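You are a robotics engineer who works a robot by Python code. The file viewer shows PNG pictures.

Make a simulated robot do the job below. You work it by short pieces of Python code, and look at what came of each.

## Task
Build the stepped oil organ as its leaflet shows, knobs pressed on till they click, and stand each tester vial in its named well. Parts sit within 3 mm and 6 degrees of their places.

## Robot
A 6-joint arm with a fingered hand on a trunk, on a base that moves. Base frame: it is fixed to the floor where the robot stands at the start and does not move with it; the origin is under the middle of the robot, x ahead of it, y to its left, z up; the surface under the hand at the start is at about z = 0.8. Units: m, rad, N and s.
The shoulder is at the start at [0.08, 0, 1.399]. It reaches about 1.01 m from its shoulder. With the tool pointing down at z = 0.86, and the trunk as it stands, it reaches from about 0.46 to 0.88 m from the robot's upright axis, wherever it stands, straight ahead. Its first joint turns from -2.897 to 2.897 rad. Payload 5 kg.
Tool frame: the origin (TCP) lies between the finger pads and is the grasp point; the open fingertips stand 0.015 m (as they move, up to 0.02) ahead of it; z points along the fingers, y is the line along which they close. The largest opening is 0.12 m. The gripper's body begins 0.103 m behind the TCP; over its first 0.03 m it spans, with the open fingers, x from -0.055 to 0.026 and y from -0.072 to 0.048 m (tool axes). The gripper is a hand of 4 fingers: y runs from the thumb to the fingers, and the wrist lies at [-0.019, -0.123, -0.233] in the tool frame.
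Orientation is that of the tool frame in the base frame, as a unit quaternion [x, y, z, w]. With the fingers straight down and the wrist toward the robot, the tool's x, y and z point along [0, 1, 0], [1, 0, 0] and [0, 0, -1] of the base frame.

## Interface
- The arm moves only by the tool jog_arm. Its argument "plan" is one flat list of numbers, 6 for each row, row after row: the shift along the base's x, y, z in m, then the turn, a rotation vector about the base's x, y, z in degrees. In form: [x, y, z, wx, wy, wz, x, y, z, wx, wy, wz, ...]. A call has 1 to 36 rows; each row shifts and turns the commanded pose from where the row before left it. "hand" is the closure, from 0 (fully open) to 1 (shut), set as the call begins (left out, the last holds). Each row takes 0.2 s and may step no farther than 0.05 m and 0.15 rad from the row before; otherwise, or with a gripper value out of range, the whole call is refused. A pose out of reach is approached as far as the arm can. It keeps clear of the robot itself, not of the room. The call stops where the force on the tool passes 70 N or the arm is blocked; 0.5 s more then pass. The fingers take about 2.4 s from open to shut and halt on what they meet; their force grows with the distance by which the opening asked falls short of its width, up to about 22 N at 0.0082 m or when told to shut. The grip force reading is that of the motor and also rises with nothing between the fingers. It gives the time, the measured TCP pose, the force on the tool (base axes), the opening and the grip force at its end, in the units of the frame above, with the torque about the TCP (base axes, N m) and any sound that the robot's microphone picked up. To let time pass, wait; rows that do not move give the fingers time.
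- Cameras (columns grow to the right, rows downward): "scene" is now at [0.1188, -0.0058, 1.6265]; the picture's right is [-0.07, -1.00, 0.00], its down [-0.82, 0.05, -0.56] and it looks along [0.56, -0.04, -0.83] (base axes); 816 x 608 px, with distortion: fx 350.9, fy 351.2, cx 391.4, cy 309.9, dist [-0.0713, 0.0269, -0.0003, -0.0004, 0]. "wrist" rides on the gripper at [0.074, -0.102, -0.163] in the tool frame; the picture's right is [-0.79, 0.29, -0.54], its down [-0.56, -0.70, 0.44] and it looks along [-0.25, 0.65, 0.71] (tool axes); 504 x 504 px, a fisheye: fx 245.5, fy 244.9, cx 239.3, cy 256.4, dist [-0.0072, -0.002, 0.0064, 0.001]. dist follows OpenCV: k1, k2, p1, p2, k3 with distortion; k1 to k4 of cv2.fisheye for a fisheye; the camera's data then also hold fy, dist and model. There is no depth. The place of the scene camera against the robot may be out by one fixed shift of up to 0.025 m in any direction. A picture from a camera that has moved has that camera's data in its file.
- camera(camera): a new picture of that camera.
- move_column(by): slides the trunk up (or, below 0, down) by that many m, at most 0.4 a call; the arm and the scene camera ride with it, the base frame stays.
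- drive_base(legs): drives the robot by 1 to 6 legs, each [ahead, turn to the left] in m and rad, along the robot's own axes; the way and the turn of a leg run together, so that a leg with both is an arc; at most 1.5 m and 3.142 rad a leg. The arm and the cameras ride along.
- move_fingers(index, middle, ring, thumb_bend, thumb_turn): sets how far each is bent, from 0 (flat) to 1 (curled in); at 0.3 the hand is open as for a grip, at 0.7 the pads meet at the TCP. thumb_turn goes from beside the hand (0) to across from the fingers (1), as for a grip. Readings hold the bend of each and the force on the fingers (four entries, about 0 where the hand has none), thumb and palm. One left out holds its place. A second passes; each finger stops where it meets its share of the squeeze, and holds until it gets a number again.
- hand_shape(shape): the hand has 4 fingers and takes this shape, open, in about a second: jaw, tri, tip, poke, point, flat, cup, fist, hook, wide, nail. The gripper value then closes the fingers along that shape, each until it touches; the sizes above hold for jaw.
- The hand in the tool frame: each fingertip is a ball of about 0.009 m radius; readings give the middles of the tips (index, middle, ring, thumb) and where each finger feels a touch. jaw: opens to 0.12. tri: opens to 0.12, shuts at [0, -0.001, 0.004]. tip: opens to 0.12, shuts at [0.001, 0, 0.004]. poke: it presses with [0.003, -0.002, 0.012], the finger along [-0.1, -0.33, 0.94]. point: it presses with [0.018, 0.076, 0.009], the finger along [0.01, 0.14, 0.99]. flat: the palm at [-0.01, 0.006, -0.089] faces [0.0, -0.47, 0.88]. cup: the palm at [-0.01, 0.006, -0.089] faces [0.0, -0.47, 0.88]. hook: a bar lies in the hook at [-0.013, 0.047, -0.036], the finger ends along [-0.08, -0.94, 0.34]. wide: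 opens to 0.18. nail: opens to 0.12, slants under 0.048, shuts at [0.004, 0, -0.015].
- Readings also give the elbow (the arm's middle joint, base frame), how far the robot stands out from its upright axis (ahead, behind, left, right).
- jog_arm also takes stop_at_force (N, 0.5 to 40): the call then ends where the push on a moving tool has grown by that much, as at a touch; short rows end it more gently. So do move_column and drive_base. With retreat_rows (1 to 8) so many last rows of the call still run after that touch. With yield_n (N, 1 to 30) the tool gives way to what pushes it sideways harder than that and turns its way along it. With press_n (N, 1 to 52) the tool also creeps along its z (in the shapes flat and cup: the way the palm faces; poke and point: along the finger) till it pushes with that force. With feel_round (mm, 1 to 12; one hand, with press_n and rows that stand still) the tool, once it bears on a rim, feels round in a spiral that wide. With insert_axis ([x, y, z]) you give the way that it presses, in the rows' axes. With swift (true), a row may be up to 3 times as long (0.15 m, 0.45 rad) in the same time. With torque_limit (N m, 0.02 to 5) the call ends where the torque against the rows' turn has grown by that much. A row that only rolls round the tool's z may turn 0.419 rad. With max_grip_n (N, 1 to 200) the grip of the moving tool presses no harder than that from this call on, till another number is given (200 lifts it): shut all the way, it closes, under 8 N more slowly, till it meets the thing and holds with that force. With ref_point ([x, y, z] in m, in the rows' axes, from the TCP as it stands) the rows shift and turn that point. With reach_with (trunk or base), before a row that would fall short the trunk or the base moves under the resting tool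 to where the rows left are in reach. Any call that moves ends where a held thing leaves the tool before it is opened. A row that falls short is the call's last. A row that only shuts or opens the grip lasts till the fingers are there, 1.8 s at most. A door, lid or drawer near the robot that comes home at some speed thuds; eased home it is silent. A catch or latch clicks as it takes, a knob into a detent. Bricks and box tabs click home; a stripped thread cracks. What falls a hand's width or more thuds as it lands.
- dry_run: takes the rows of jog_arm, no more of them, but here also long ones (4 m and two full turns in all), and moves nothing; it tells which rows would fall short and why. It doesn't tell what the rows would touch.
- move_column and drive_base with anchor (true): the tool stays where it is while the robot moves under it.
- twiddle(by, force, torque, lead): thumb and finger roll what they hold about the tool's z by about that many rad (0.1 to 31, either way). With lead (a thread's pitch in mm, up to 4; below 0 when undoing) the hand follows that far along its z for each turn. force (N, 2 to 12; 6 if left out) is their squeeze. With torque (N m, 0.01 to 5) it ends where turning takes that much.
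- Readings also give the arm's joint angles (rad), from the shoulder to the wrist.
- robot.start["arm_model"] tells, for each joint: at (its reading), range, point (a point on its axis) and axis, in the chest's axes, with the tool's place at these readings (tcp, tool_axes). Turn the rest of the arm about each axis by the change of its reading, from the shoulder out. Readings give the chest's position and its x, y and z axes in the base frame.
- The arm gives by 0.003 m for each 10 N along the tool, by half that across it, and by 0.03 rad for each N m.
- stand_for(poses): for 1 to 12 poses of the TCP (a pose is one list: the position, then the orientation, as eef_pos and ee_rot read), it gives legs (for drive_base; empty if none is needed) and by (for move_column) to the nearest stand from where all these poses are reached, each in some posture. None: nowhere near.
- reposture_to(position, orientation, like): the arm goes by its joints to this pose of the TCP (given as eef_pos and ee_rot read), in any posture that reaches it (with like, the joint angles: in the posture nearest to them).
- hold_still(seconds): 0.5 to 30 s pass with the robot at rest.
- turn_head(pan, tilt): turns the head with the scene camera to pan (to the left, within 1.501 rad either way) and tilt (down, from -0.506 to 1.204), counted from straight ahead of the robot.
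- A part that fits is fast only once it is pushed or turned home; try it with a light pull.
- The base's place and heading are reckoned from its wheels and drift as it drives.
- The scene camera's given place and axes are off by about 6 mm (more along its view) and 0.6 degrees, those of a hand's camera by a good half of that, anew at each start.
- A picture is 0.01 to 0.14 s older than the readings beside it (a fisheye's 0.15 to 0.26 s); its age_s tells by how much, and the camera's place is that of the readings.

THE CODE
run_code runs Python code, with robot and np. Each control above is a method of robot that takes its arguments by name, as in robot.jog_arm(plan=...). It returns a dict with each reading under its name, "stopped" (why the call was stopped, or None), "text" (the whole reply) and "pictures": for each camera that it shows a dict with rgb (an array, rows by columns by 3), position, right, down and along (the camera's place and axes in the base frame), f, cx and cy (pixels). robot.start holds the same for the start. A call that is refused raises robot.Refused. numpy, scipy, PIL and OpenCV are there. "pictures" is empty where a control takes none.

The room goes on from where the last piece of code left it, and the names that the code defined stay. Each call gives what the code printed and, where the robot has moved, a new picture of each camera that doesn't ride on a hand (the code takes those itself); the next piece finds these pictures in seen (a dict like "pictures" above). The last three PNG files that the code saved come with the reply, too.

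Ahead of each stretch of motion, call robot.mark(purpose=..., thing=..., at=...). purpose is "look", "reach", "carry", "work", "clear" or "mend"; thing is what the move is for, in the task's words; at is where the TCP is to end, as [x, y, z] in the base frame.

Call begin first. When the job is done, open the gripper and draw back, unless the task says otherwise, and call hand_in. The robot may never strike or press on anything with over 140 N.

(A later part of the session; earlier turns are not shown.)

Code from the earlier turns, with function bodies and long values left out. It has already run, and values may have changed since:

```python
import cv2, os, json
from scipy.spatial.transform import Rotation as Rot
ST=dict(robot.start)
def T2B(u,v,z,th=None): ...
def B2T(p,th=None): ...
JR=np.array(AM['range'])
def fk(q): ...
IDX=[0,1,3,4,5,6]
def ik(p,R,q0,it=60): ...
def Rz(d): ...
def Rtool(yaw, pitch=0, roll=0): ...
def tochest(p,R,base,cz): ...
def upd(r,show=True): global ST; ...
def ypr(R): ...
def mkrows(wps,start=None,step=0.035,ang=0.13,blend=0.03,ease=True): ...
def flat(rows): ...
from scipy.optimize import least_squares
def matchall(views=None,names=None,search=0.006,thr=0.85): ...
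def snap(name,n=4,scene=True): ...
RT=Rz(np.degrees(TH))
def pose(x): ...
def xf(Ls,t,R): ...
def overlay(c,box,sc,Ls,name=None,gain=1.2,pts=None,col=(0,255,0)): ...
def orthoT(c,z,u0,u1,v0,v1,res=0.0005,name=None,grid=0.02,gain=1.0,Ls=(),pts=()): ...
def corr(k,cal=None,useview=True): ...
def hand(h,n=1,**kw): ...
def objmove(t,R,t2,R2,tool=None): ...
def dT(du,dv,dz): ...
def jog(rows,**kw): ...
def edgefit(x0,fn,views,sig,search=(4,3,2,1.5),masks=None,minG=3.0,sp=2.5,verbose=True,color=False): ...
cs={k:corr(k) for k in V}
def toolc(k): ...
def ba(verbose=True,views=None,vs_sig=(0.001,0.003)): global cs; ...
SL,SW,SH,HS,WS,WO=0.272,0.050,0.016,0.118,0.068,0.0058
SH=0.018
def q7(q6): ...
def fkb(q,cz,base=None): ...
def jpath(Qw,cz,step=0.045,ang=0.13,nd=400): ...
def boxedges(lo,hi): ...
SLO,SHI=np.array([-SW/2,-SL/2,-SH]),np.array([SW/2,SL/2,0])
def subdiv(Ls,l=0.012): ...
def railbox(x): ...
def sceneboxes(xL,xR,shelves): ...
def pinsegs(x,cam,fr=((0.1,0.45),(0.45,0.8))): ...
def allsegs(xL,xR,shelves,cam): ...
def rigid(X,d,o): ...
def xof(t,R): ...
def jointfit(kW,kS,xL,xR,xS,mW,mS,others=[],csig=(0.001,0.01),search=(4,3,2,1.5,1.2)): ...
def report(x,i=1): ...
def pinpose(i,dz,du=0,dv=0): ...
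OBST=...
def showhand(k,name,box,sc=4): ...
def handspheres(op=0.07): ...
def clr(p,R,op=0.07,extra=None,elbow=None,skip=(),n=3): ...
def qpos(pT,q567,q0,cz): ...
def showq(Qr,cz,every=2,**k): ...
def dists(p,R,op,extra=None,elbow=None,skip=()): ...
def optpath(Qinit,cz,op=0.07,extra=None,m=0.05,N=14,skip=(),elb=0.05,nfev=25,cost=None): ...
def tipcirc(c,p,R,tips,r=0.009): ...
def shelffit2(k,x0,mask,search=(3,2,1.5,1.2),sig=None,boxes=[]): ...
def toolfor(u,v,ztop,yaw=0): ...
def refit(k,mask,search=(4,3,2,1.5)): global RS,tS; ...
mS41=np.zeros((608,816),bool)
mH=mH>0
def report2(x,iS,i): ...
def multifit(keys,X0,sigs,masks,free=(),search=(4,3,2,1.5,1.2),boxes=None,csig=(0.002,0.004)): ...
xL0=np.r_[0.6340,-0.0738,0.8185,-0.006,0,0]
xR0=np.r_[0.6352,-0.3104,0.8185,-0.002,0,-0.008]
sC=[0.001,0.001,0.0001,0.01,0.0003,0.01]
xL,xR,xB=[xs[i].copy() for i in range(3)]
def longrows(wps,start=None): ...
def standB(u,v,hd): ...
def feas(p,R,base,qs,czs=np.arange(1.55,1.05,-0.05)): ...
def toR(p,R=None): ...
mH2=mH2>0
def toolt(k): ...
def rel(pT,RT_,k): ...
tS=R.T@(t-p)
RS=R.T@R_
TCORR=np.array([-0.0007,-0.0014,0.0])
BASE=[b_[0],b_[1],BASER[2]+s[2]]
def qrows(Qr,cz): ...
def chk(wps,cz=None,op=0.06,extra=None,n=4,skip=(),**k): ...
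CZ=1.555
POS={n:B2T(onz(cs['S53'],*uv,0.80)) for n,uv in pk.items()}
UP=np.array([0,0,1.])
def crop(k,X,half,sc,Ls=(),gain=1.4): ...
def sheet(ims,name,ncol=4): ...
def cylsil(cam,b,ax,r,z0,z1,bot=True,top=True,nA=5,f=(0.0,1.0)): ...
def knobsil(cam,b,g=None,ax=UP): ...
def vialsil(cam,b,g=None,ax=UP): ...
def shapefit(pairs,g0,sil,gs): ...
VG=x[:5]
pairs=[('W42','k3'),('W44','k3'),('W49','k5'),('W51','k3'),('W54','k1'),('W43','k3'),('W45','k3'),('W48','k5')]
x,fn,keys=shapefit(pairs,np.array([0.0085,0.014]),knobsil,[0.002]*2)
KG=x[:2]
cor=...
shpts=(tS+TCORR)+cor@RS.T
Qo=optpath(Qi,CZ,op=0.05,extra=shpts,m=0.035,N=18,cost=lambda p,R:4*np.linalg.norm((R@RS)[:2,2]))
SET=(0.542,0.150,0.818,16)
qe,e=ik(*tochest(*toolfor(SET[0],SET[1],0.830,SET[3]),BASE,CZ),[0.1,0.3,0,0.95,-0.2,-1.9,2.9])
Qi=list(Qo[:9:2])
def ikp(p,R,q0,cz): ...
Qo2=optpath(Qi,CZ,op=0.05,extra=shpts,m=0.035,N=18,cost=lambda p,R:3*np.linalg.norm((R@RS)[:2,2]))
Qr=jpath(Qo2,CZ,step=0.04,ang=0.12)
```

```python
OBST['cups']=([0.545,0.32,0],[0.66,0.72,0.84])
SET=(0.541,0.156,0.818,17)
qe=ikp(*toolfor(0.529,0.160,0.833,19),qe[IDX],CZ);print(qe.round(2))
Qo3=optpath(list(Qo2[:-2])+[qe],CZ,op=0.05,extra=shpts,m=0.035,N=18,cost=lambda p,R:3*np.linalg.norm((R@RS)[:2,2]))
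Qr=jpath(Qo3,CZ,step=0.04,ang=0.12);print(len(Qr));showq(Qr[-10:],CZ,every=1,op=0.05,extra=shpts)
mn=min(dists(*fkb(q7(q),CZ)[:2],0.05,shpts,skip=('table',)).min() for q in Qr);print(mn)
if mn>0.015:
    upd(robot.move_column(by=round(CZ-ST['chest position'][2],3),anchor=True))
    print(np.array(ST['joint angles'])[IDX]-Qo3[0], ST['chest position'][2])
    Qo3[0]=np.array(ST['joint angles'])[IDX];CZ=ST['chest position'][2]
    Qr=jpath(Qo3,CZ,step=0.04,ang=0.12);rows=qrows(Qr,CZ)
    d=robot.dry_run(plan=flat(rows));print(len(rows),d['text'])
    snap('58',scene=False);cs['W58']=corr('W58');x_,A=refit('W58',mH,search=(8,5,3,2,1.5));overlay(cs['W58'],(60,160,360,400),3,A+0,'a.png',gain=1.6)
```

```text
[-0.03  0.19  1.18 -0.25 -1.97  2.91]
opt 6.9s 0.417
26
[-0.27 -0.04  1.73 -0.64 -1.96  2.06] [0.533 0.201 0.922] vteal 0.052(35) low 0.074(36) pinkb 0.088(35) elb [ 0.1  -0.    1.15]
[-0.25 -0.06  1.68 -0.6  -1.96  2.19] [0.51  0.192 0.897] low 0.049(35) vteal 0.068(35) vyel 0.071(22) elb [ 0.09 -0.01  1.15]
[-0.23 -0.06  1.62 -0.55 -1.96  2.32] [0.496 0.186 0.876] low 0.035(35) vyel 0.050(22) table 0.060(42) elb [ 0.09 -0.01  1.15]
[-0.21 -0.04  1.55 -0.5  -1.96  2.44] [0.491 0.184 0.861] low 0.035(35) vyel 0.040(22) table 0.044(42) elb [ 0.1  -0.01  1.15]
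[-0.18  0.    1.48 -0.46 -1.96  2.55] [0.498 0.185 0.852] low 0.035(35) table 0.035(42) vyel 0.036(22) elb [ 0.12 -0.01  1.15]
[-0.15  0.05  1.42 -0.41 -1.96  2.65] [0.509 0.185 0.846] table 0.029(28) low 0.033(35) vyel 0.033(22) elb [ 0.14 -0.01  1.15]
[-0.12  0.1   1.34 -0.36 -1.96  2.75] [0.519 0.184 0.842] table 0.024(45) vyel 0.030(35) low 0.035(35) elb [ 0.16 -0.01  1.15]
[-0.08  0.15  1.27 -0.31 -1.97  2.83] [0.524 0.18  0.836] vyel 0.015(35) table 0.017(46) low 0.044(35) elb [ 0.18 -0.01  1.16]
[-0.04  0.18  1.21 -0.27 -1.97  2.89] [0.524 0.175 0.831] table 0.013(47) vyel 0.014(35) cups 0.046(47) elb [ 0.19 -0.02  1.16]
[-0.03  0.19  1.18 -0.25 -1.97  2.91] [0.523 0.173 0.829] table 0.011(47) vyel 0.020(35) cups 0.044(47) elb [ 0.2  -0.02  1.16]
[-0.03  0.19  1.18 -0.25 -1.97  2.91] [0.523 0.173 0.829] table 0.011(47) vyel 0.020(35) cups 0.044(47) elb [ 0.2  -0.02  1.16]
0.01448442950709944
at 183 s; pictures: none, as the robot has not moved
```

```python
upd(robot.move_column(by=round(CZ-ST['chest position'][2],3),anchor=True))
print(np.array(ST['joint angles'])[IDX]-Qo3[0], ST['chest position'][2])
Qo3[0]=np.array(ST['joint angles'])[IDX];CZ=ST['chest position'][2]
Qr=jpath(Qo3,CZ,step=0.04,ang=0.12);rows=qrows(Qr,CZ)
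d=robot.dry_run(plan=flat(rows));print(len(rows),d['text'])
snap('58',scene=False);cs['W58']=corr('W58');x_,A=refit('W58',mH,search=(8,5,3,2,1.5));overlay(cs['W58'],(60,160,360,400),3,A+0,'a.png',gain=1.6)
shpts=(tS+TCORR)+cor@RS.T;showq(Qr[-4:],CZ,every=1,op=0.05,extra=shpts)
```

```text
t 188.0 stop None | T [0.7712 0.6124 0.9256] ypr [ 0.3 -1.4  5.1] F [-0.1, -0.2, -0.8] Tq [-0.01, 0.0, -0.02] w 0.043 g 16.0 cz 1.5526 q [-0.572, 0.583, 0.0, 0.864, -0.428, -0.892, 0.862]
    {'touch': [[0.0081, 0.0237, 0.005], [-0.0142, 0.0227, 0.0046], [-0.0359, 0.0232, -0.0006], [-0.0001, -0.0257, 0.0045]]}
[ 0.0021 -0.0044  0.0131  0.0038 -0.0022 -0.0035] 1.5526
25 every row is in reach
fingertips at the last pose, as now bent (base frame): [[0.515, 0.066, 0.822], [0.511, 0.088, 0.819], [0.507, 0.111, 0.821], [0.576, 0.085, 0.824]]
edgefit n 418 med 0.16 inl 0.85
W58 shelf [0.778  0.6222 0.9268] change mm [ 0.1  0.3 -0.1] deg [-0.87 -0.05 -0.74]
in hand [15.7 -0.2  0.5] shift [0.3 0.1 0.2] turn [-0.12 -0.89  0.71]
[-0.12  0.1   1.34 -0.36 -1.96  2.75] [0.519 0.184 0.839] table 0.022(28) vyel 0.029(51) low 0.036(35) elb [ 0.16 -0.01  1.15]
[-0.08  0.15  1.27 -0.31 -1.97  2.83] [0.524 0.18  0.833] vyel 0.014(35) table 0.016(28) low 0.046(35) elb [ 0.18 -0.01  1.16]
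[-0.04  0.18  1.21 -0.27 -1.97  2.89] [0.524 0.175 0.829] table 0.011(28) vyel 0.016(35) cups 0.045(47) elb [ 0.19 -0.02  1.16]
[-0.03  0.19  1.18 -0.25 -1.97  2.91] [0.523 0.173 0.827] table 0.009(22) vyel 0.022(35) cups 0.042(47) elb [ 0.2  -0.02  1.16]
[-0.03  0.19  1.18 -0.25 -1.97  2.91] [0.523 0.173 0.827] table 0.009(22) vyel 0.022(35) cups 0.042(47) elb [ 0.2  -0.02  1.16]
at 188 s; pictures: scene, a.png
```

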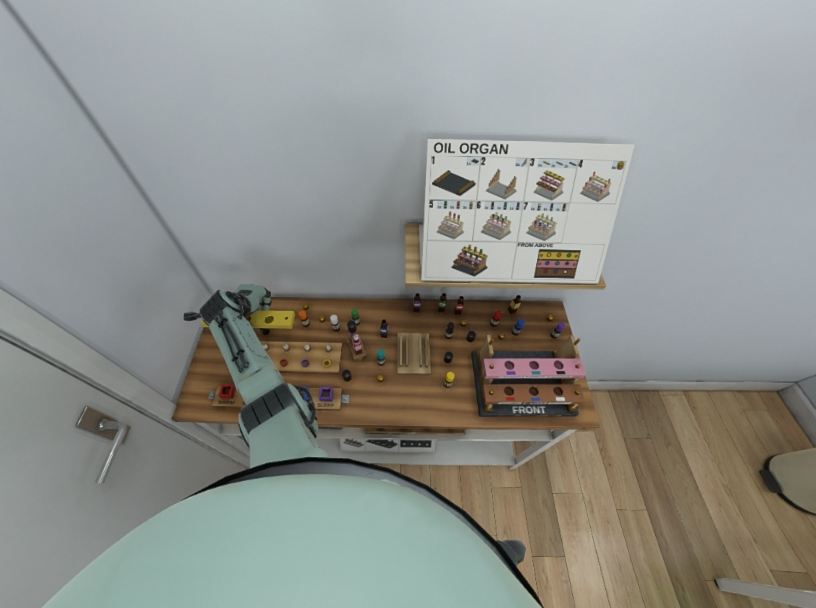

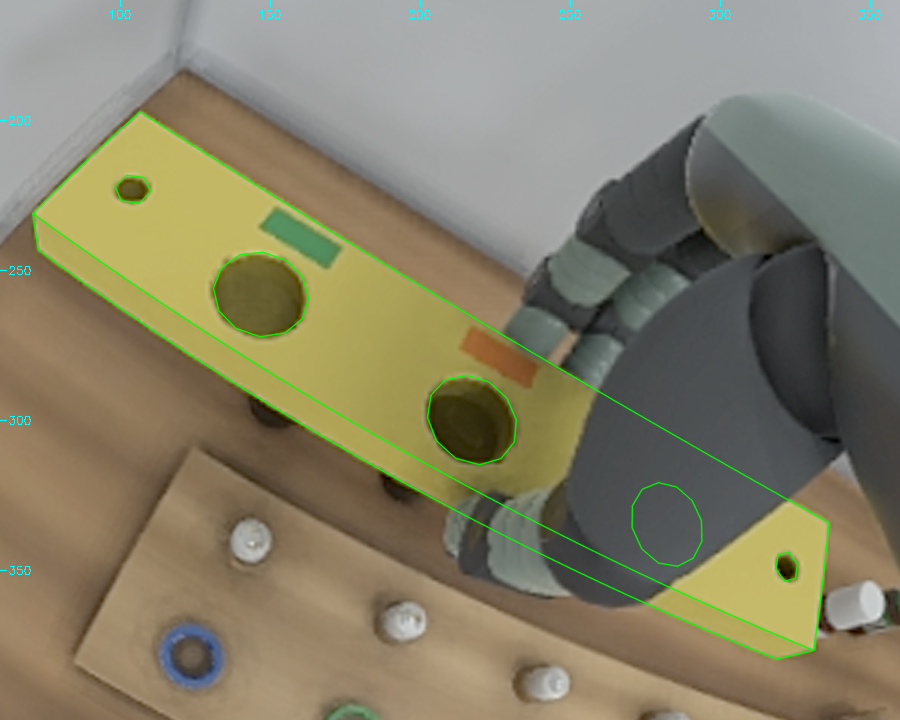

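```python
rows[-6:,2]+=0.0005
upd(robot.jog_arm(plan=flat(rows)));print(ST['finger forces'])
snap('59');cs['W59']=corr('W59');x_,A=refit('W59',mH,search=(8,5,3,2,1.5));overlay(cs['W59'],(20,140,400,460),3,A+0,'a.png',gain=1.3)
print(x_[:3],np.degrees(x_[3:]))
```

```text
t 193.4 stop None | T [0.5187 0.1778 0.828 ] ypr [-159.7    0.8    6.7] F [-0.2, -0.2, -1.4] Tq [0.02, 0.01, 0.0] w 0.043 g 15.7 cz 1.5526 q [-0.03, 0.188, 0.0, 1.201, -0.253, -1.979, 2.909]
    {'touch': [[0.0077, 0.024, 0.005], [-0.0143, 0.0245, 0.0051], [-0.0352, 0.0236, 0.0009], [-0.0003, -0.0258, 0.0026]], "joints allow a turn about the tool's z of": [0.0, -1.92]}
[8.9, 4.3, 1.7, 0.1, 14.9, 0.0]
edgefit n 424 med 0.24 inl 0.86
W59 shelf [0.5274 0.1607 0.8318] change mm [ 0.  -0.4 -0.3] deg [ 0.26 -0.23  0.09]
in hand [16.  -0.1  0.8] shift [0.4 0.1 0.3] turn [ 0.31 -0.16 -0.05]
[0.5274 0.1607 0.8318] [ 0.8405 -2.0188 19.0572]
at 193 s; pictures: scene, a.png
```

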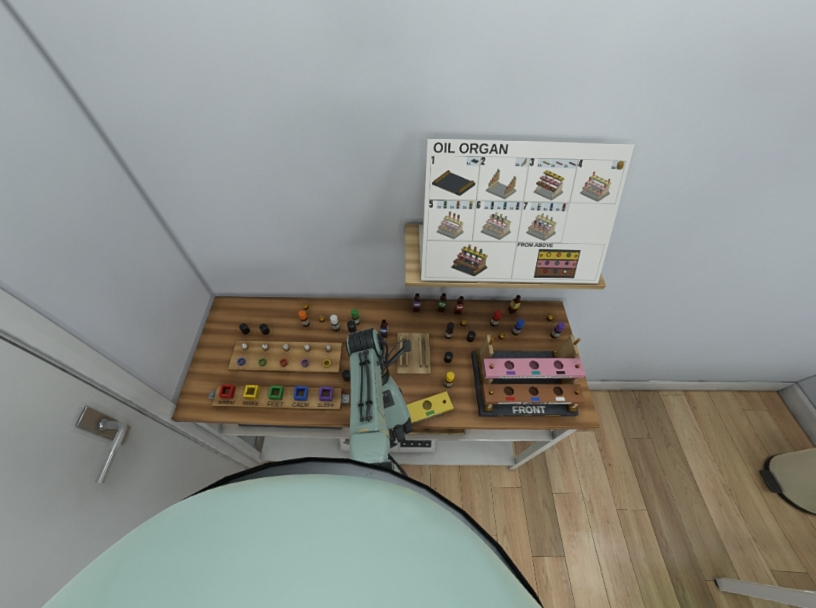

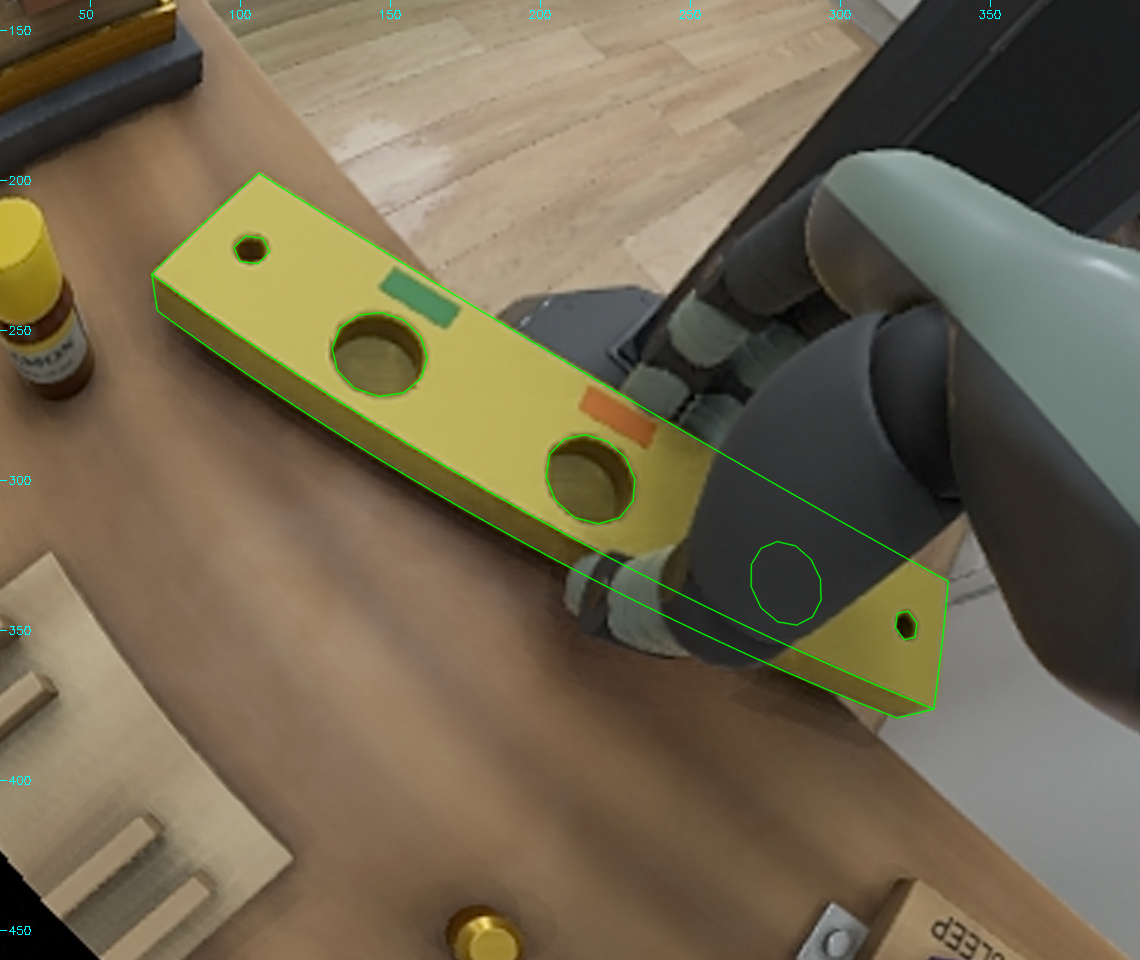

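```python
SET=(0.541,0.156,0.818,17.5)
t,R=pose(x_);p,Rt=toolc('W59')
w=rel(*objmove(t,R,T2B(SET[0],SET[1],0.8225),RT@Rz(SET[3]),tool=toolt('W59')),'W59')
if chk([w],op=0.05,extra=shpts,step=0.006):
    rows=np.vstack([mkrows([w],step=0.005,ease=False),[[0,0,-0.0013,0,0,0]]*6])
    upd(robot.jog_arm(plan=flat(rows),stop_at_force=2.5))
    snap('60',scene=False);cs['W60']=corr('W60');x_,A=refit('W60',mH,search=(5,3,2,1.5));print(x_[:3],np.degrees(x_[3:]))
    overlay(cs['W60'],(20,140,400,460),3,A+0,'a.png',gain=1.3)
```

```text
rows 4 q_end [-0.02  0.27  1.05 -0.25 -1.95  2.94] q6 range [-1.98 -1.95] e 0.0 table 0.004@3 vyel 0.013@3 cups 0.032@3 low 0.053@3
t 195.7 stop stopped in row 9: the force on the tool changed by as much as was asked; the commanded pose now lies on the row's line, as far along as the tool got | T [0.5341 0.1723 0.8174] ypr [-160.8   -1.     7.3] F [-0.5, 0.5, -0.8] Tq [0.01, 0.02, -0.02] w 0.043 g 15.7 cz 1.5526 q [-0.019, 0.269, 0.0, 1.037, -0.258, -1.93, 2.944]
    {'touch': [[0.0083, 0.0233, 0.0043], [-0.0145, 0.0239, 0.0049], [-0.0357, 0.0225, -0.0002], [-0.0005, -0.0256, 0.0034]], "joints allow a turn about the tool's z of": [0.0, -2.269], 'stopped in row 9': "the force on the tool changed by as much as was asked; the commanded pose now lies on the row's line, as far along as the tool got"}
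edgefit n 419 med 0.25 inl 0.79
W60 shelf [0.5417 0.1536 0.8179] change mm [-0.2  0.1 -0.3] deg [0.14 0.41 0.12]
in hand [15.8  0.   1.1] shift [-0.2  0.1  0.3] turn [-0.33 -0.26 -0.17]
[0.5417 0.1536 0.8179] [-0.0845  0.0722 17.9519]
at 196 s; pictures: scene, a.png
```

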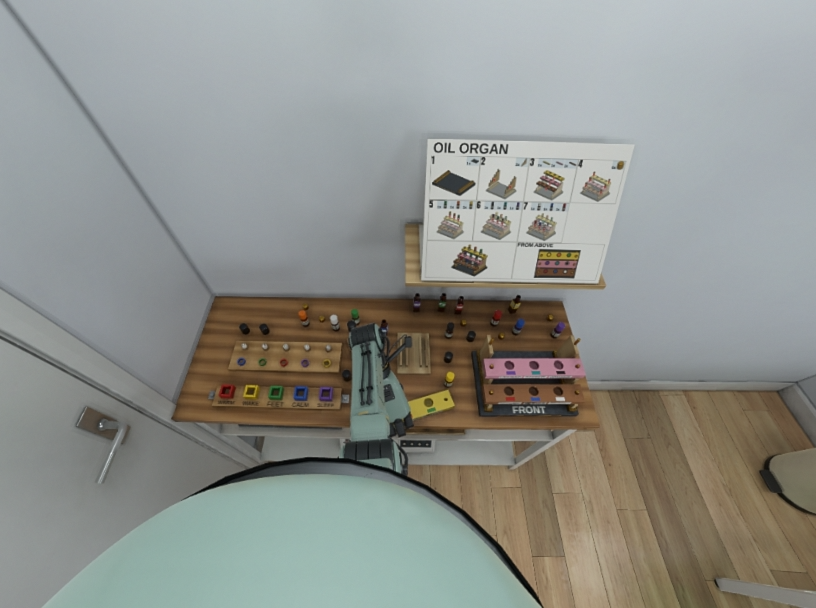

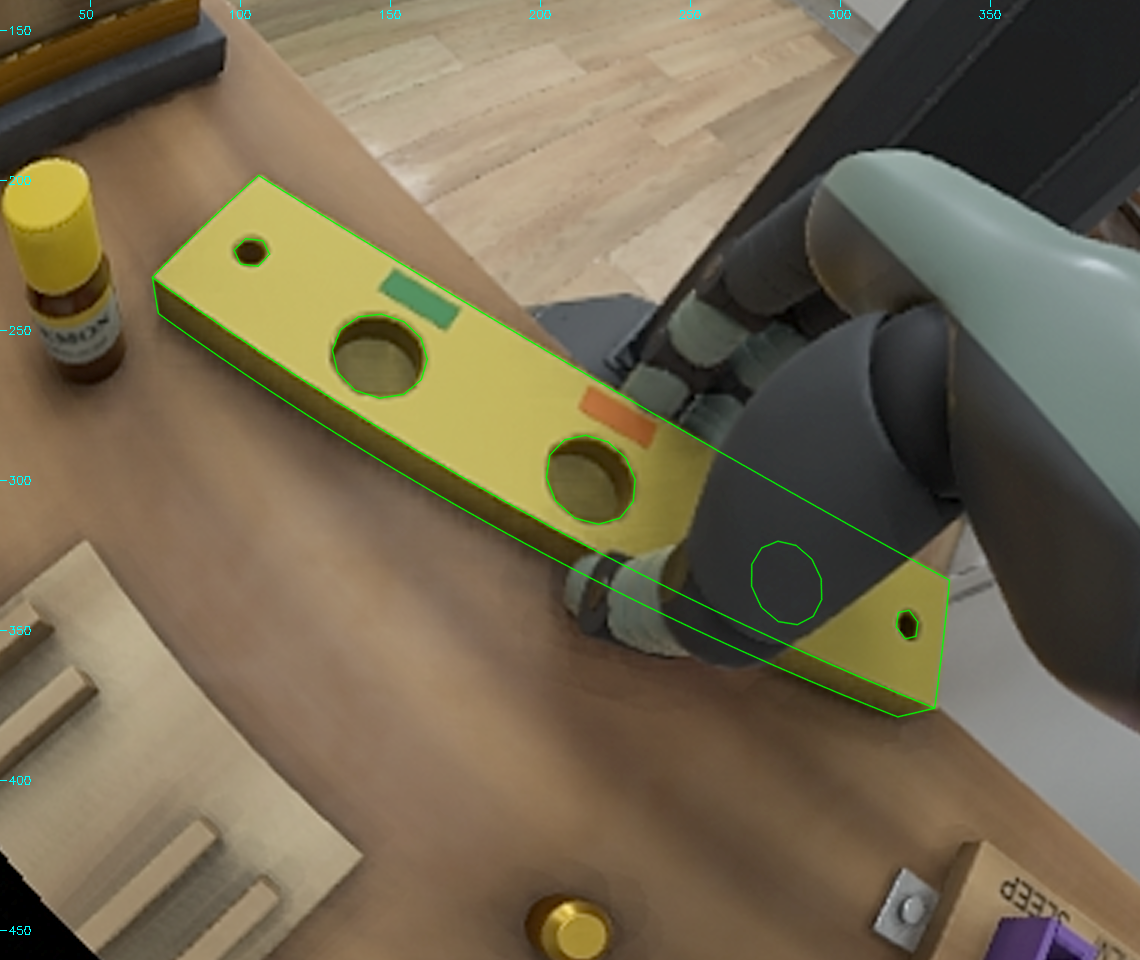

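```python
xYs=x_.copy();OBST['yel']=([0.475,0.015,0],[0.61,0.29,0.818])
q0=np.array(ST['joint angles'])[IDX];p0,R0c,_=fkb(q7(q0),CZ)
ql=ikp(p0+dT(0.002,0,0.028),R0c,q0,CZ);print(ql.round(2),B2T(fkb(q7(ql),CZ)[0]),ypr(fkb(q7(ql),CZ)[1]))
yawY=np.degrees(xYs[5]);Rg=Rtool(yawY,-1.3,5);pg=T2B(*xYs[:2],0.8165)+Rg@np.array([0.004,0,0])*[1,1,0]
qg=ikp(pg+[0,0,0.035],Rg,[0.5,0,1.6,0.3,-1.2,-0.7],CZ);print(qg.round(2),fk(q7(qg))[2][3]);qg0=ikp(pg,Rg,qg,CZ);print(qg0.round(2),fk(q7(qg0))[2][3])
Qi=[ql]
for yw,pT in [(-120,(0.56,0.17,0.87)),(-70,(0.575,0.16,0.885)),(-25,(0.575,0.15,0.88))]:
    Qi.append(ikp(T2B(*pT),Rtool(yw,0,0),Qi[-1],CZ));print(Qi[-1].round(2),fk(q7(Qi[-1]))[2][3].round(3))
Qi.append(qg)
Qo=optpath(Qi,CZ,op=0.07,m=0.03,N=14,elb=0.035)
Qr=jpath(np.vstack([q0,0.5*(q0+ql),Qo]),CZ,step=0.03,ang=0.146);print(len(Qr));showq(Qr,CZ,op=0.07)
```

```text
[-0.03  0.19  1.24 -0.28 -1.97  2.92] [0.5405 0.1679 0.8402] [-160.623     3.3806    9.141 ]
[ 0.56 -0.22  1.71  0.58 -1.1  -0.93] [ 0.0359  0.0277 -0.4056]
[ 0.56 -0.2   1.58  0.61 -1.02 -1.  ] [ 0.0433  0.023  -0.4066]
[-0.1   0.13  1.4  -0.52 -1.93  2.18] [ 0.172  0.009 -0.398]
[-0.09 -0.1   1.71 -0.64 -1.49  1.4 ] [ 0.078 -0.    -0.409]
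[ 0.18 -0.25  1.83 -0.24 -0.98  0.41] [ 0.017  0.011 -0.404]
opt 5.3s 0.224
27
[-0.02  0.27  1.04 -0.26 -1.93  2.94] [0.537 0.169 0.818] yel -0.009(0) table 0.005(3) k3 0.056(10) elb [ 0.22 -0.02  1.17]
[-0.01  0.18  1.3  -0.28 -1.96  2.83] [0.555 0.168 0.851] yel 0.013(1) table 0.031(1) k3 0.056(3) elb [ 0.19 -0.02  1.16]
[ 0.05  0.17  1.41 -0.27 -1.95  2.48] [0.575 0.163 0.869] yel 0.028(1) table 0.046(1) low 0.056(3) elb [ 0.18 -0.02  1.16]
[ 0.11  0.14  1.5  -0.24 -1.9   2.16] [0.583 0.162 0.878] yel 0.032(0) table 0.050(0) wshelf 0.065(13) elb [ 0.17 -0.03  1.15]
[ 0.16  0.1   1.56 -0.19 -1.84  1.85] [0.584 0.162 0.882] yel 0.032(0) table 0.050(0) wshelf 0.062(13) elb [ 0.16 -0.03  1.15]
[ 0.22  0.07  1.61 -0.13 -1.77  1.54] [0.582 0.162 0.885] yel 0.031(0) vyel 0.048(4) table 0.049(0) elb [ 0.14 -0.03  1.15]
[ 0.28  0.04  1.65 -0.06 -1.7   1.23] [0.578 0.163 0.887] yel 0.031(0) vyel 0.041(4) table 0.049(0) elb [ 0.13 -0.03  1.15]
[ 0.33  0.01  1.68  0.02 -1.61  0.92] [0.574 0.163 0.888] yel 0.030(1) vyel 0.044(5) table 0.048(1) elb [ 0.12 -0.03  1.15]
[ 0.38 -0.02  1.7   0.11 -1.53  0.61] [0.57  0.163 0.888] yel 0.030(1) vyel 0.040(6) table 0.048(1) elb [ 0.11 -0.02  1.14]
[ 0.42 -0.06  1.72  0.2  -1.44  0.3 ] [0.565 0.162 0.886] yel 0.030(2) vyel 0.037(6) table 0.048(2) elb [ 0.09 -0.02  1.14]
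[ 0.46 -0.1   1.73  0.3  -1.35 -0.02] [0.561 0.161 0.883] yel 0.032(2) vyel 0.046(6) table 0.050(2) elb [ 0.08 -0.01  1.14]
[ 0.5  -0.14  1.74  0.41 -1.26 -0.36] [0.556 0.16  0.877] yel 0.032(2) table 0.050(2) low 0.054(6) elb [0.06 0.   1.14]
[ 0.54 -0.19  1.73  0.52 -1.16 -0.72] [0.548 0.158 0.864] yel 0.028(1) table 0.046(1) low 0.057(6) elb [0.05 0.02 1.15]
[ 0.56 -0.22  1.71  0.58 -1.1  -0.93] [0.54  0.157 0.851] yel 0.019(1) table 0.037(1) low 0.057(6) elb [0.04 0.02 1.15]
[ 0.56 -0.22  1.71  0.58 -1.1  -0.93] [0.54  0.157 0.851] yel 0.019(1) table 0.037(1) low 0.057(6) elb [0.04 0.02 1.15]
at 196 s; pictures: none, as the robot has not moved
```

```python
Qr=np.vstack([q0,q0+0.3*(ql-q0),q0+0.7*(ql-q0),jpath(Qo,CZ,step=0.03,ang=0.146)]);rows=qrows(Qr,CZ)
d=robot.dry_run(plan=flat(rows));print(len(rows),d['text'])
if 'every row is in reach' in d['text']:
    robot.mark(purpose='reach',thing='yellow shelf',at=[round(float(a),3) for a in toR(pg)])
    hand(0.42,n=3)
    upd(robot.jog_arm(plan=flat(rows)))
    snap('61');cs['W61']=corr('W61')
    xY7,A=shelffit2('W61',xYs,mH2,sig=[0.004,0.004,0.002,0.005,0.005,0.03],search=(6,4,3,2,1.5))
    t,R_=pose(xY7);p,R=toolt('W61');print('tips in shelf frame',((np.array(ST['fingertips'])@R.T+p-t)@R_*1000).round(1))
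    overlay(cs['W61'],(20,140,400,460),3,A+0,'a.png',gain=1.3)
```

```text
28 every row is in reach
fingertips at the last pose, as now bent (base frame): [[0.586, 0.074, 0.847], [0.589, 0.052, 0.845], [0.593, 0.03, 0.848], [0.525, 0.057, 0.847]]
t 197.7 stop None | T [0.5341 0.1723 0.8173] ypr [-160.8   -1.     7.3] F [0.2, 0.3, -0.6] Tq [0.0, -0.01, 0.04] w 0.0684 g 0.0 cz 1.5526 q [-0.019, 0.269, 0.0, 1.037, -0.258, -1.93, 2.944]
    {'mean force': [-0.06, -0.02, 0.01], "joints allow a turn about the tool's z of": [0.0, -2.269]}
   now [0.5332 0.1713 0.8169] [-160.85   -1.04    7.35] ff [0.1, 0.0, 0.0, 0.1, 0.0, 0.1] tips [[0.0083, 0.0426, 0.0048], [-0.0138, 0.0434, 0.0051], [-0.0368, 0.0438, 0.0], [-0.0004, -0.0453, 0.0026]] bend [0.47, 0.47, 0.47, 0.48, 1.0]
t 203.7 stop None | T [0.5388 0.1602 0.8498] ypr [18.2 -1.4  5. ] F [0.1, 0.3, 0.1] Tq [0.01, 0.04, -0.03] w 0.0685 g 0.1 cz 1.5526 q [0.56, -0.225, 0.0, 1.705, 0.583, -1.096, -0.934]
    {"joints allow a turn about the tool's z of": [0.175, -2.094]}
edgefit n 375 med 0.23 inl 0.9
W61 shelf [0.5456 0.155  0.8172] change mm [ 3.9  1.4 -0.8] deg [ 0.08 -0.73 -0.12]
tips in shelf frame [[ 43.3  11.9  28.7]
 [ 42.4  -9.9  26.7]
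 [ 42.6 -33.2  29.7]
 [-46.3   3.7  29.3]]
at 204 s; pictures: scene, a.png
```

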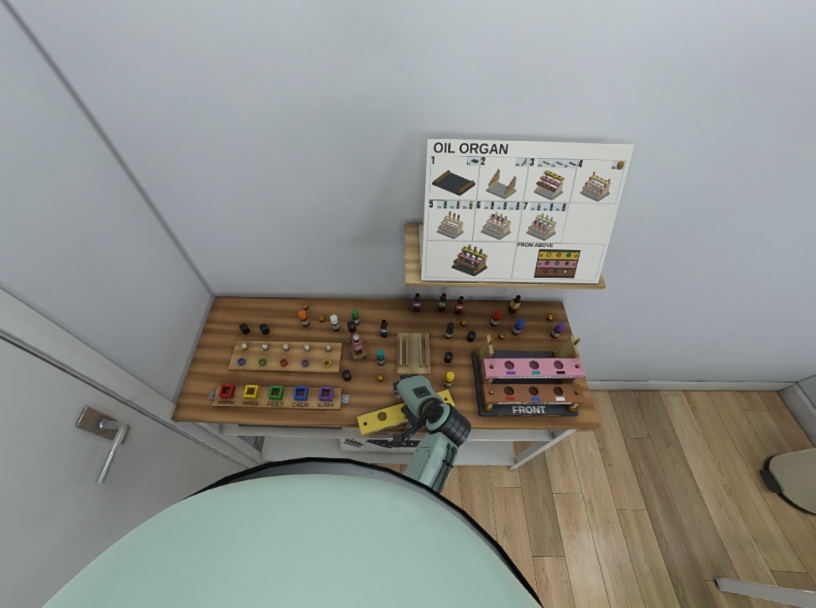

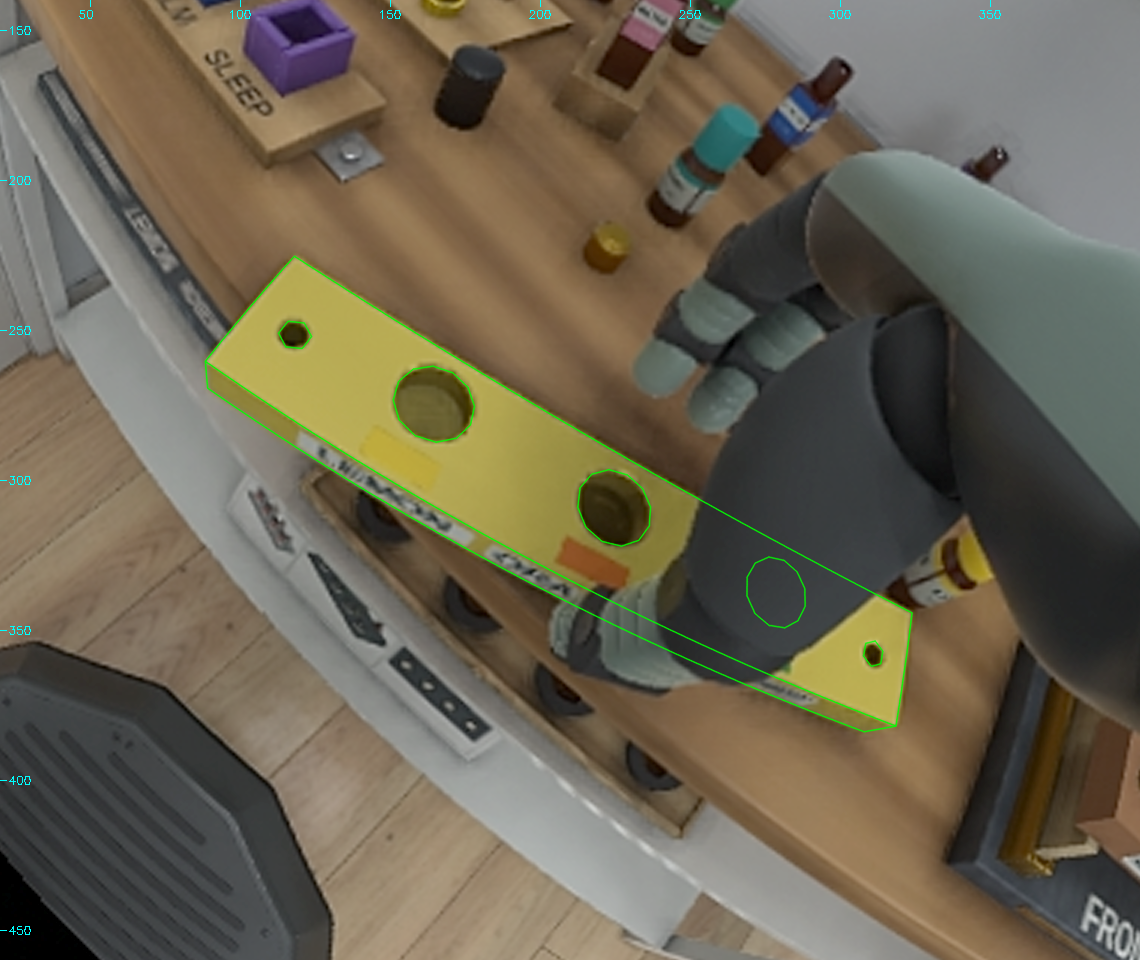

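```python
jog([[0.0008,0.0003,-0.005],[0.0008,0.0002,-0.008],[0,0,-0.008],[0,0,-0.006]])
jog([[0,0,-0.002]]*2+[[0,0,-0.0012]]*4+[[0,0,0.0012]],stop_at_force=2.5,retreat_rows=1)
hand(1.0,n=7,max_grip_n=16)
snap('62',scene=False);cs['W62']=corr('W62')
xY8,A=shelffit2('W62',xY7,mH,sig=[0.004,0.004,0.004,0.01,0.01,0.03],search=(5,3,2,1.5))
t,R_=pose(xY8);p,R=toolc('W62');tS=R.T@(t-p);RS=R.T@R_;print(tS)
overlay(cs['W62'],(20,140,400,460),3,A+0,'a.png',gain=1.3)
```

```text
t 204.9 stop None | T [0.5393 0.1617 0.8225] ypr [18.2 -1.4  5. ] F [0.3, -2.0, -0.2] Tq [0.03, 0.03, 0.04] w 0.0685 g 0.1 cz 1.5526 q [0.553, -0.206, 0.0, 1.606, 0.607, -1.028, -0.979]
    {"joints allow a turn about the tool's z of": [0.349, -2.443]}
   now [0.5389 0.1609 0.8233] [18.23 -1.33  4.96] moved [  0.4   1.1 -26.2] F_T [ 0.7 -1.9 -0.2] ff [0.0, 0.0, 0.1, 0.0, 0.0, 0.0]
t 206.7 stop None | T [0.5397 0.1611 0.8166] ypr [18.2 -1.4  4.9] F [0.7, 0.6, 2.0] Tq [0.0, -0.01, 0.0] w 0.0693 g 0.0 cz 1.5526 q [0.553, -0.201, 0.0, 1.58, 0.616, -1.009, -0.995]
    {'touch': [None, [-0.0198, 0.0415, 0.0148], None, None], "joints allow a turn about the tool's z of": [0.349, -2.443]}
   now [0.54   0.1614 0.8154] [18.26 -1.51  4.92] moved [ 1.1  0.5 -7.9] F_T [0.6 0.7 2. ] ff [0.0, 1.1, 0.0, 0.1, 0.1, 0.0]
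t 209.1 stop None | T [0.5393 0.1611 0.8165] ypr [18.3 -1.4  5. ] F [-0.4, 1.3, 0.1] Tq [0.01, 0.04, 0.03] w 0.0432 g 16.1 cz 1.5526 q [0.553, -0.201, 0.0, 1.58, 0.613, -1.012, -0.991]
    {'mean force': [0.05, -0.05, 1.31], 'touch': [[0.0069, 0.0203, 0.0046], [-0.0141, 0.0206, 0.0034], [-0.0359, 0.0208, -0.0005], [-0.0004, -0.0288, 0.0041]], "joints allow a turn about the tool's z of": [0.349, -2.443]}
   now [0.5396 0.1613 0.8162] [18.22 -1.32  4.89] ff [9.0, 4.3, 1.4, 0.1, 15.4, 0.0] tips [[0.0069, 0.0283, 0.0049], [-0.015, 0.0278, 0.004], [-0.0357, 0.0293, 0.0003], [-0.0002, -0.0355, 0.0043]] bend [0.58, 0.57, 0.57, 0.55, 1.0]
edgefit n 413 med 0.13 inl 0.88
W62 shelf [0.5417 0.1539 0.8186] change mm [-3.9 -1.1  1.4] deg [ 0.01 -0.12 -0.43]
[-0.0038 -0.0025 -0.0028]
at 209 s; pictures: scene, a.png
```

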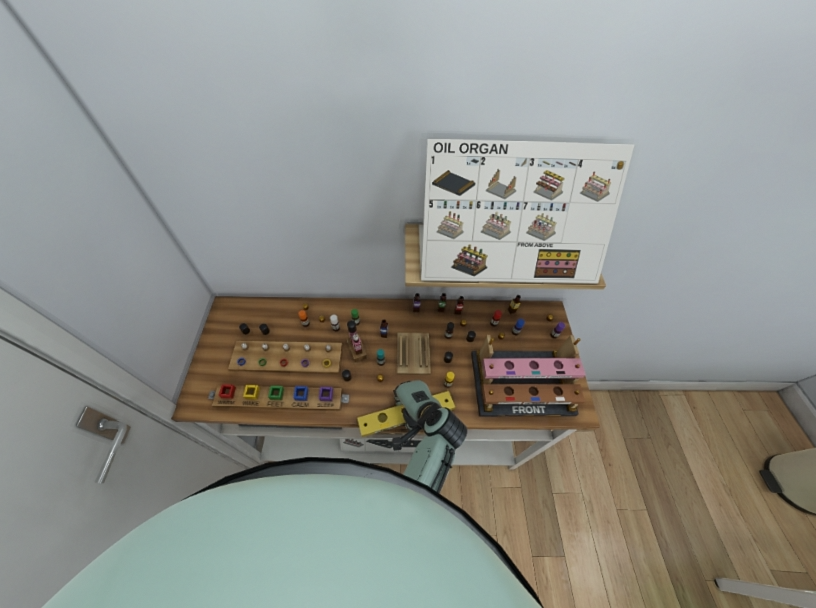

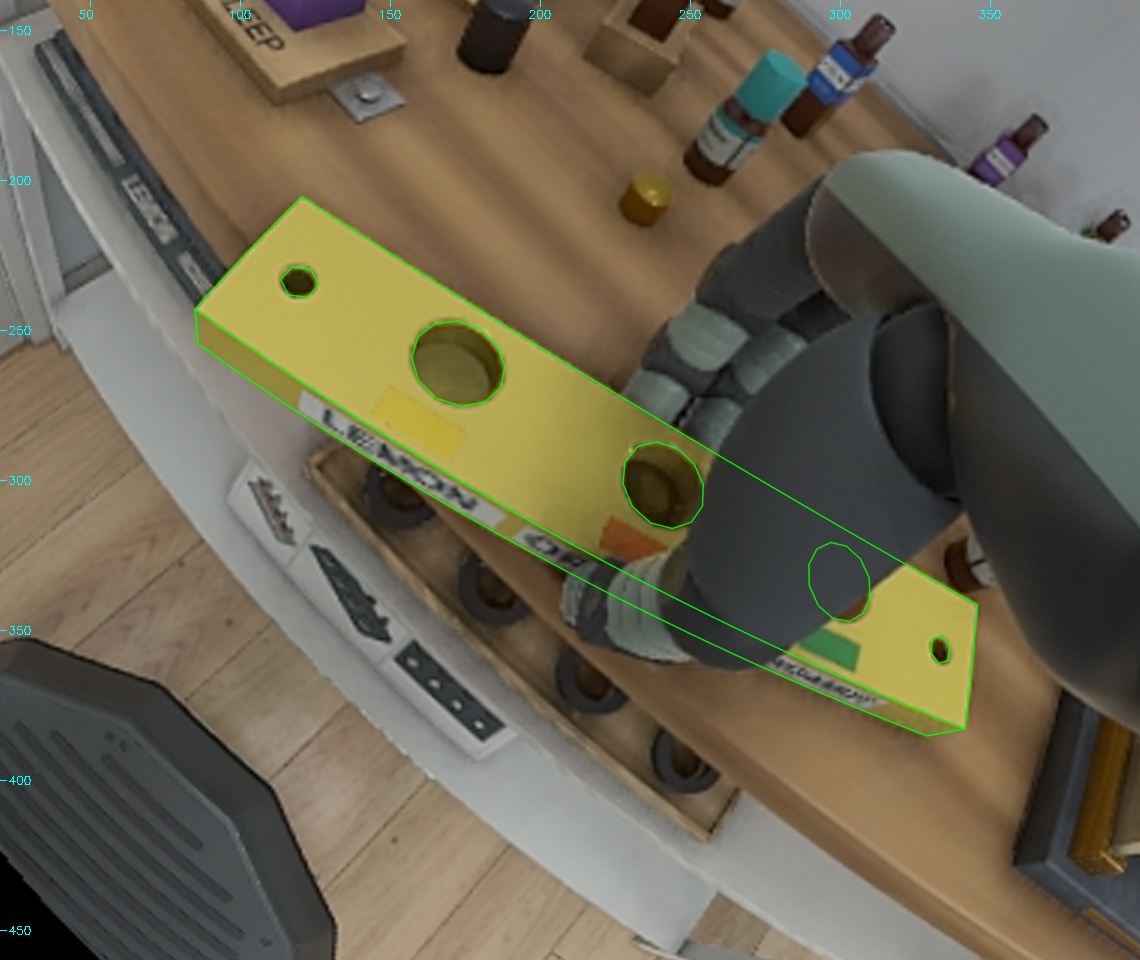

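```python
matchall(['S58','S59','S61']);ba(False)
xP_=np.r_[0.635,-0.1915,0.9165,0,0,0.004];xB_=np.r_[0.576,-0.1915,0.8765,0,0,0.0];xL0=xL.copy();xR0=xR.copy();xL0[2]=xR0[2]=0.8215
SHV={3:['S53','S58','W50','W49','W51']}
mW41=np.zeros((504,504),np.uint8);cv2.fillPoly(mW41,[np.array([(222,272),(250,232),(288,198),(310,186),(504,200),(504,450),(405,410),(340,315),(265,358),(230,350),(210,335),(212,312),(245,310),(250,300),(235,292)])],1);mW41=mW41>0
sC=[0.001,0.001,0.003,0.01,0.002,0.01];sS=[0.002,0.002,0.003,0.02,0.03,0.02]
x,fn=multifit(['S41','S53','S58','W41','W46','W49','W50'],[xL0,xR0,xB_,xP_],[sC,sC,sS,sS],{'S41':mS41,'W41':mW41,'W46':mH|(np.add.outer(np.arange(504),-0.62*np.arange(504))<205),'W49':mH,'W50':mH2},free=('W41','W46','W49','W50'),csig=(0.0015,0.003),search=(4,3,2,1.5,1.2))
report2(x,2,1);report2(x,3,2)
overlay(cs['W41'],(60,200,340,440),4,fn(x,'W41'),'a.png',gain=1.5);overlay(cs['S53'],(485,250,665,380),6,fn(x,'S53'),'b.png');overlay(cs['W49'],(40,140,360,440),3,fn(x,'W49'),'c.png',gain=1.3)
```

```text
Traceback (most recent call last):
  File "code134", line 1, in <module>
    matchall(['S58','S59','S61']);ba(False)
    ~~~~~~~~^^^^^^^^^^^^^^^^^^^^^
  File "code13", line 50, in matchall
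    m=match(nme,k,search,thr,cs[k],cs[L['ref']])
                             ~~^^^
KeyError: 'S58'
at 209 s; pictures: none, as the robot has not moved
```

```python
matchall(['S59','S61']);ba(False)
xP_=np.r_[0.635,-0.1915,0.9165,0,0,0.004];xB_=np.r_[0.576,-0.1915,0.8765,0,0,0.0];xL0=xL.copy();xR0=xR.copy();xL0[2]=xR0[2]=0.8215
SHV={3:['S53','S59','W50','W49','W51']}
mW41=np.zeros((504,504),np.uint8);cv2.fillPoly(mW41,[np.array([(222,272),(250,232),(288,198),(310,186),(504,200),(504,450),(405,410),(340,315),(265,358),(230,350),(210,335),(212,312),(245,310),(250,300),(235,292)])],1);mW41=mW41>0
sC=[0.001,0.001,0.003,0.01,0.002,0.01];sS=[0.002,0.002,0.003,0.02,0.03,0.02]
x,fn=multifit(['S41','S53','S59','W41','W49','W50'],[xL0,xR0,xB_,xP_],[sC,sC,sS,sS],{'S41':mS41,'W41':mW41,'W49':mH,'W50':mH2},free=('W41','W49','W50'),csig=(0.0015,0.003),search=(4,3,2,1.5,1.2))
report2(x,2,1);report2(x,3,2)
overlay(cs['W41'],(60,200,340,440),4,fn(x,'W41'),'a.png',gain=1.5);overlay(cs['S53'],(485,250,665,380),6,fn(x,'S53'),'b.png');overlay(cs['W49'],(40,140,360,440),3,fn(x,'W49'),'c.png',gain=1.3)
```

```text
edgefit n 3373 med 0.18 inl 0.88
0 [ 0.633  -0.072   0.8217] [ 0.29 -0.    0.15]
1 [ 0.6348 -0.3097  0.821 ] [ 0.12 -0.03 -0.69]
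2 [ 0.5747 -0.1913  0.8776] [ 0.31 -1.96  0.2 ]
3 [ 0.6344 -0.1914  0.9167] [-0.06 -0.8   0.34]
4 [-0.0041  0.0005  0.0066] [-0.11  1.83  0.05]
5 [ 0.0022 -0.0007  0.003 ] [ 0.18  0.52 -0.05]
6 [-0.0018  0.0062  0.0007] [-0.23 -0.01 -0.89]
L pin top [ 0.5745 -0.0725  0.886 ] hole [ 0.5749 -0.0732  0.8603] pin-hole mm [-0.4  0.8 25.7]
R pin top [ 0.5763 -0.3091  0.8853] hole [ 0.5757 -0.3092  0.859 ] pin-hole mm [ 0.5  0.1 26.3]
L pin top [ 0.6333 -0.0725  0.926 ] hole [ 0.634  -0.0734  0.8985] pin-hole mm [-0.6  0.8 27.4]
R pin top [ 0.635  -0.3099  0.9253] hole [ 0.6353 -0.3094  0.8988] pin-hole mm [-0.3 -0.5 26.5]
at 209 s; pictures: a.png, b.png, c.png
```

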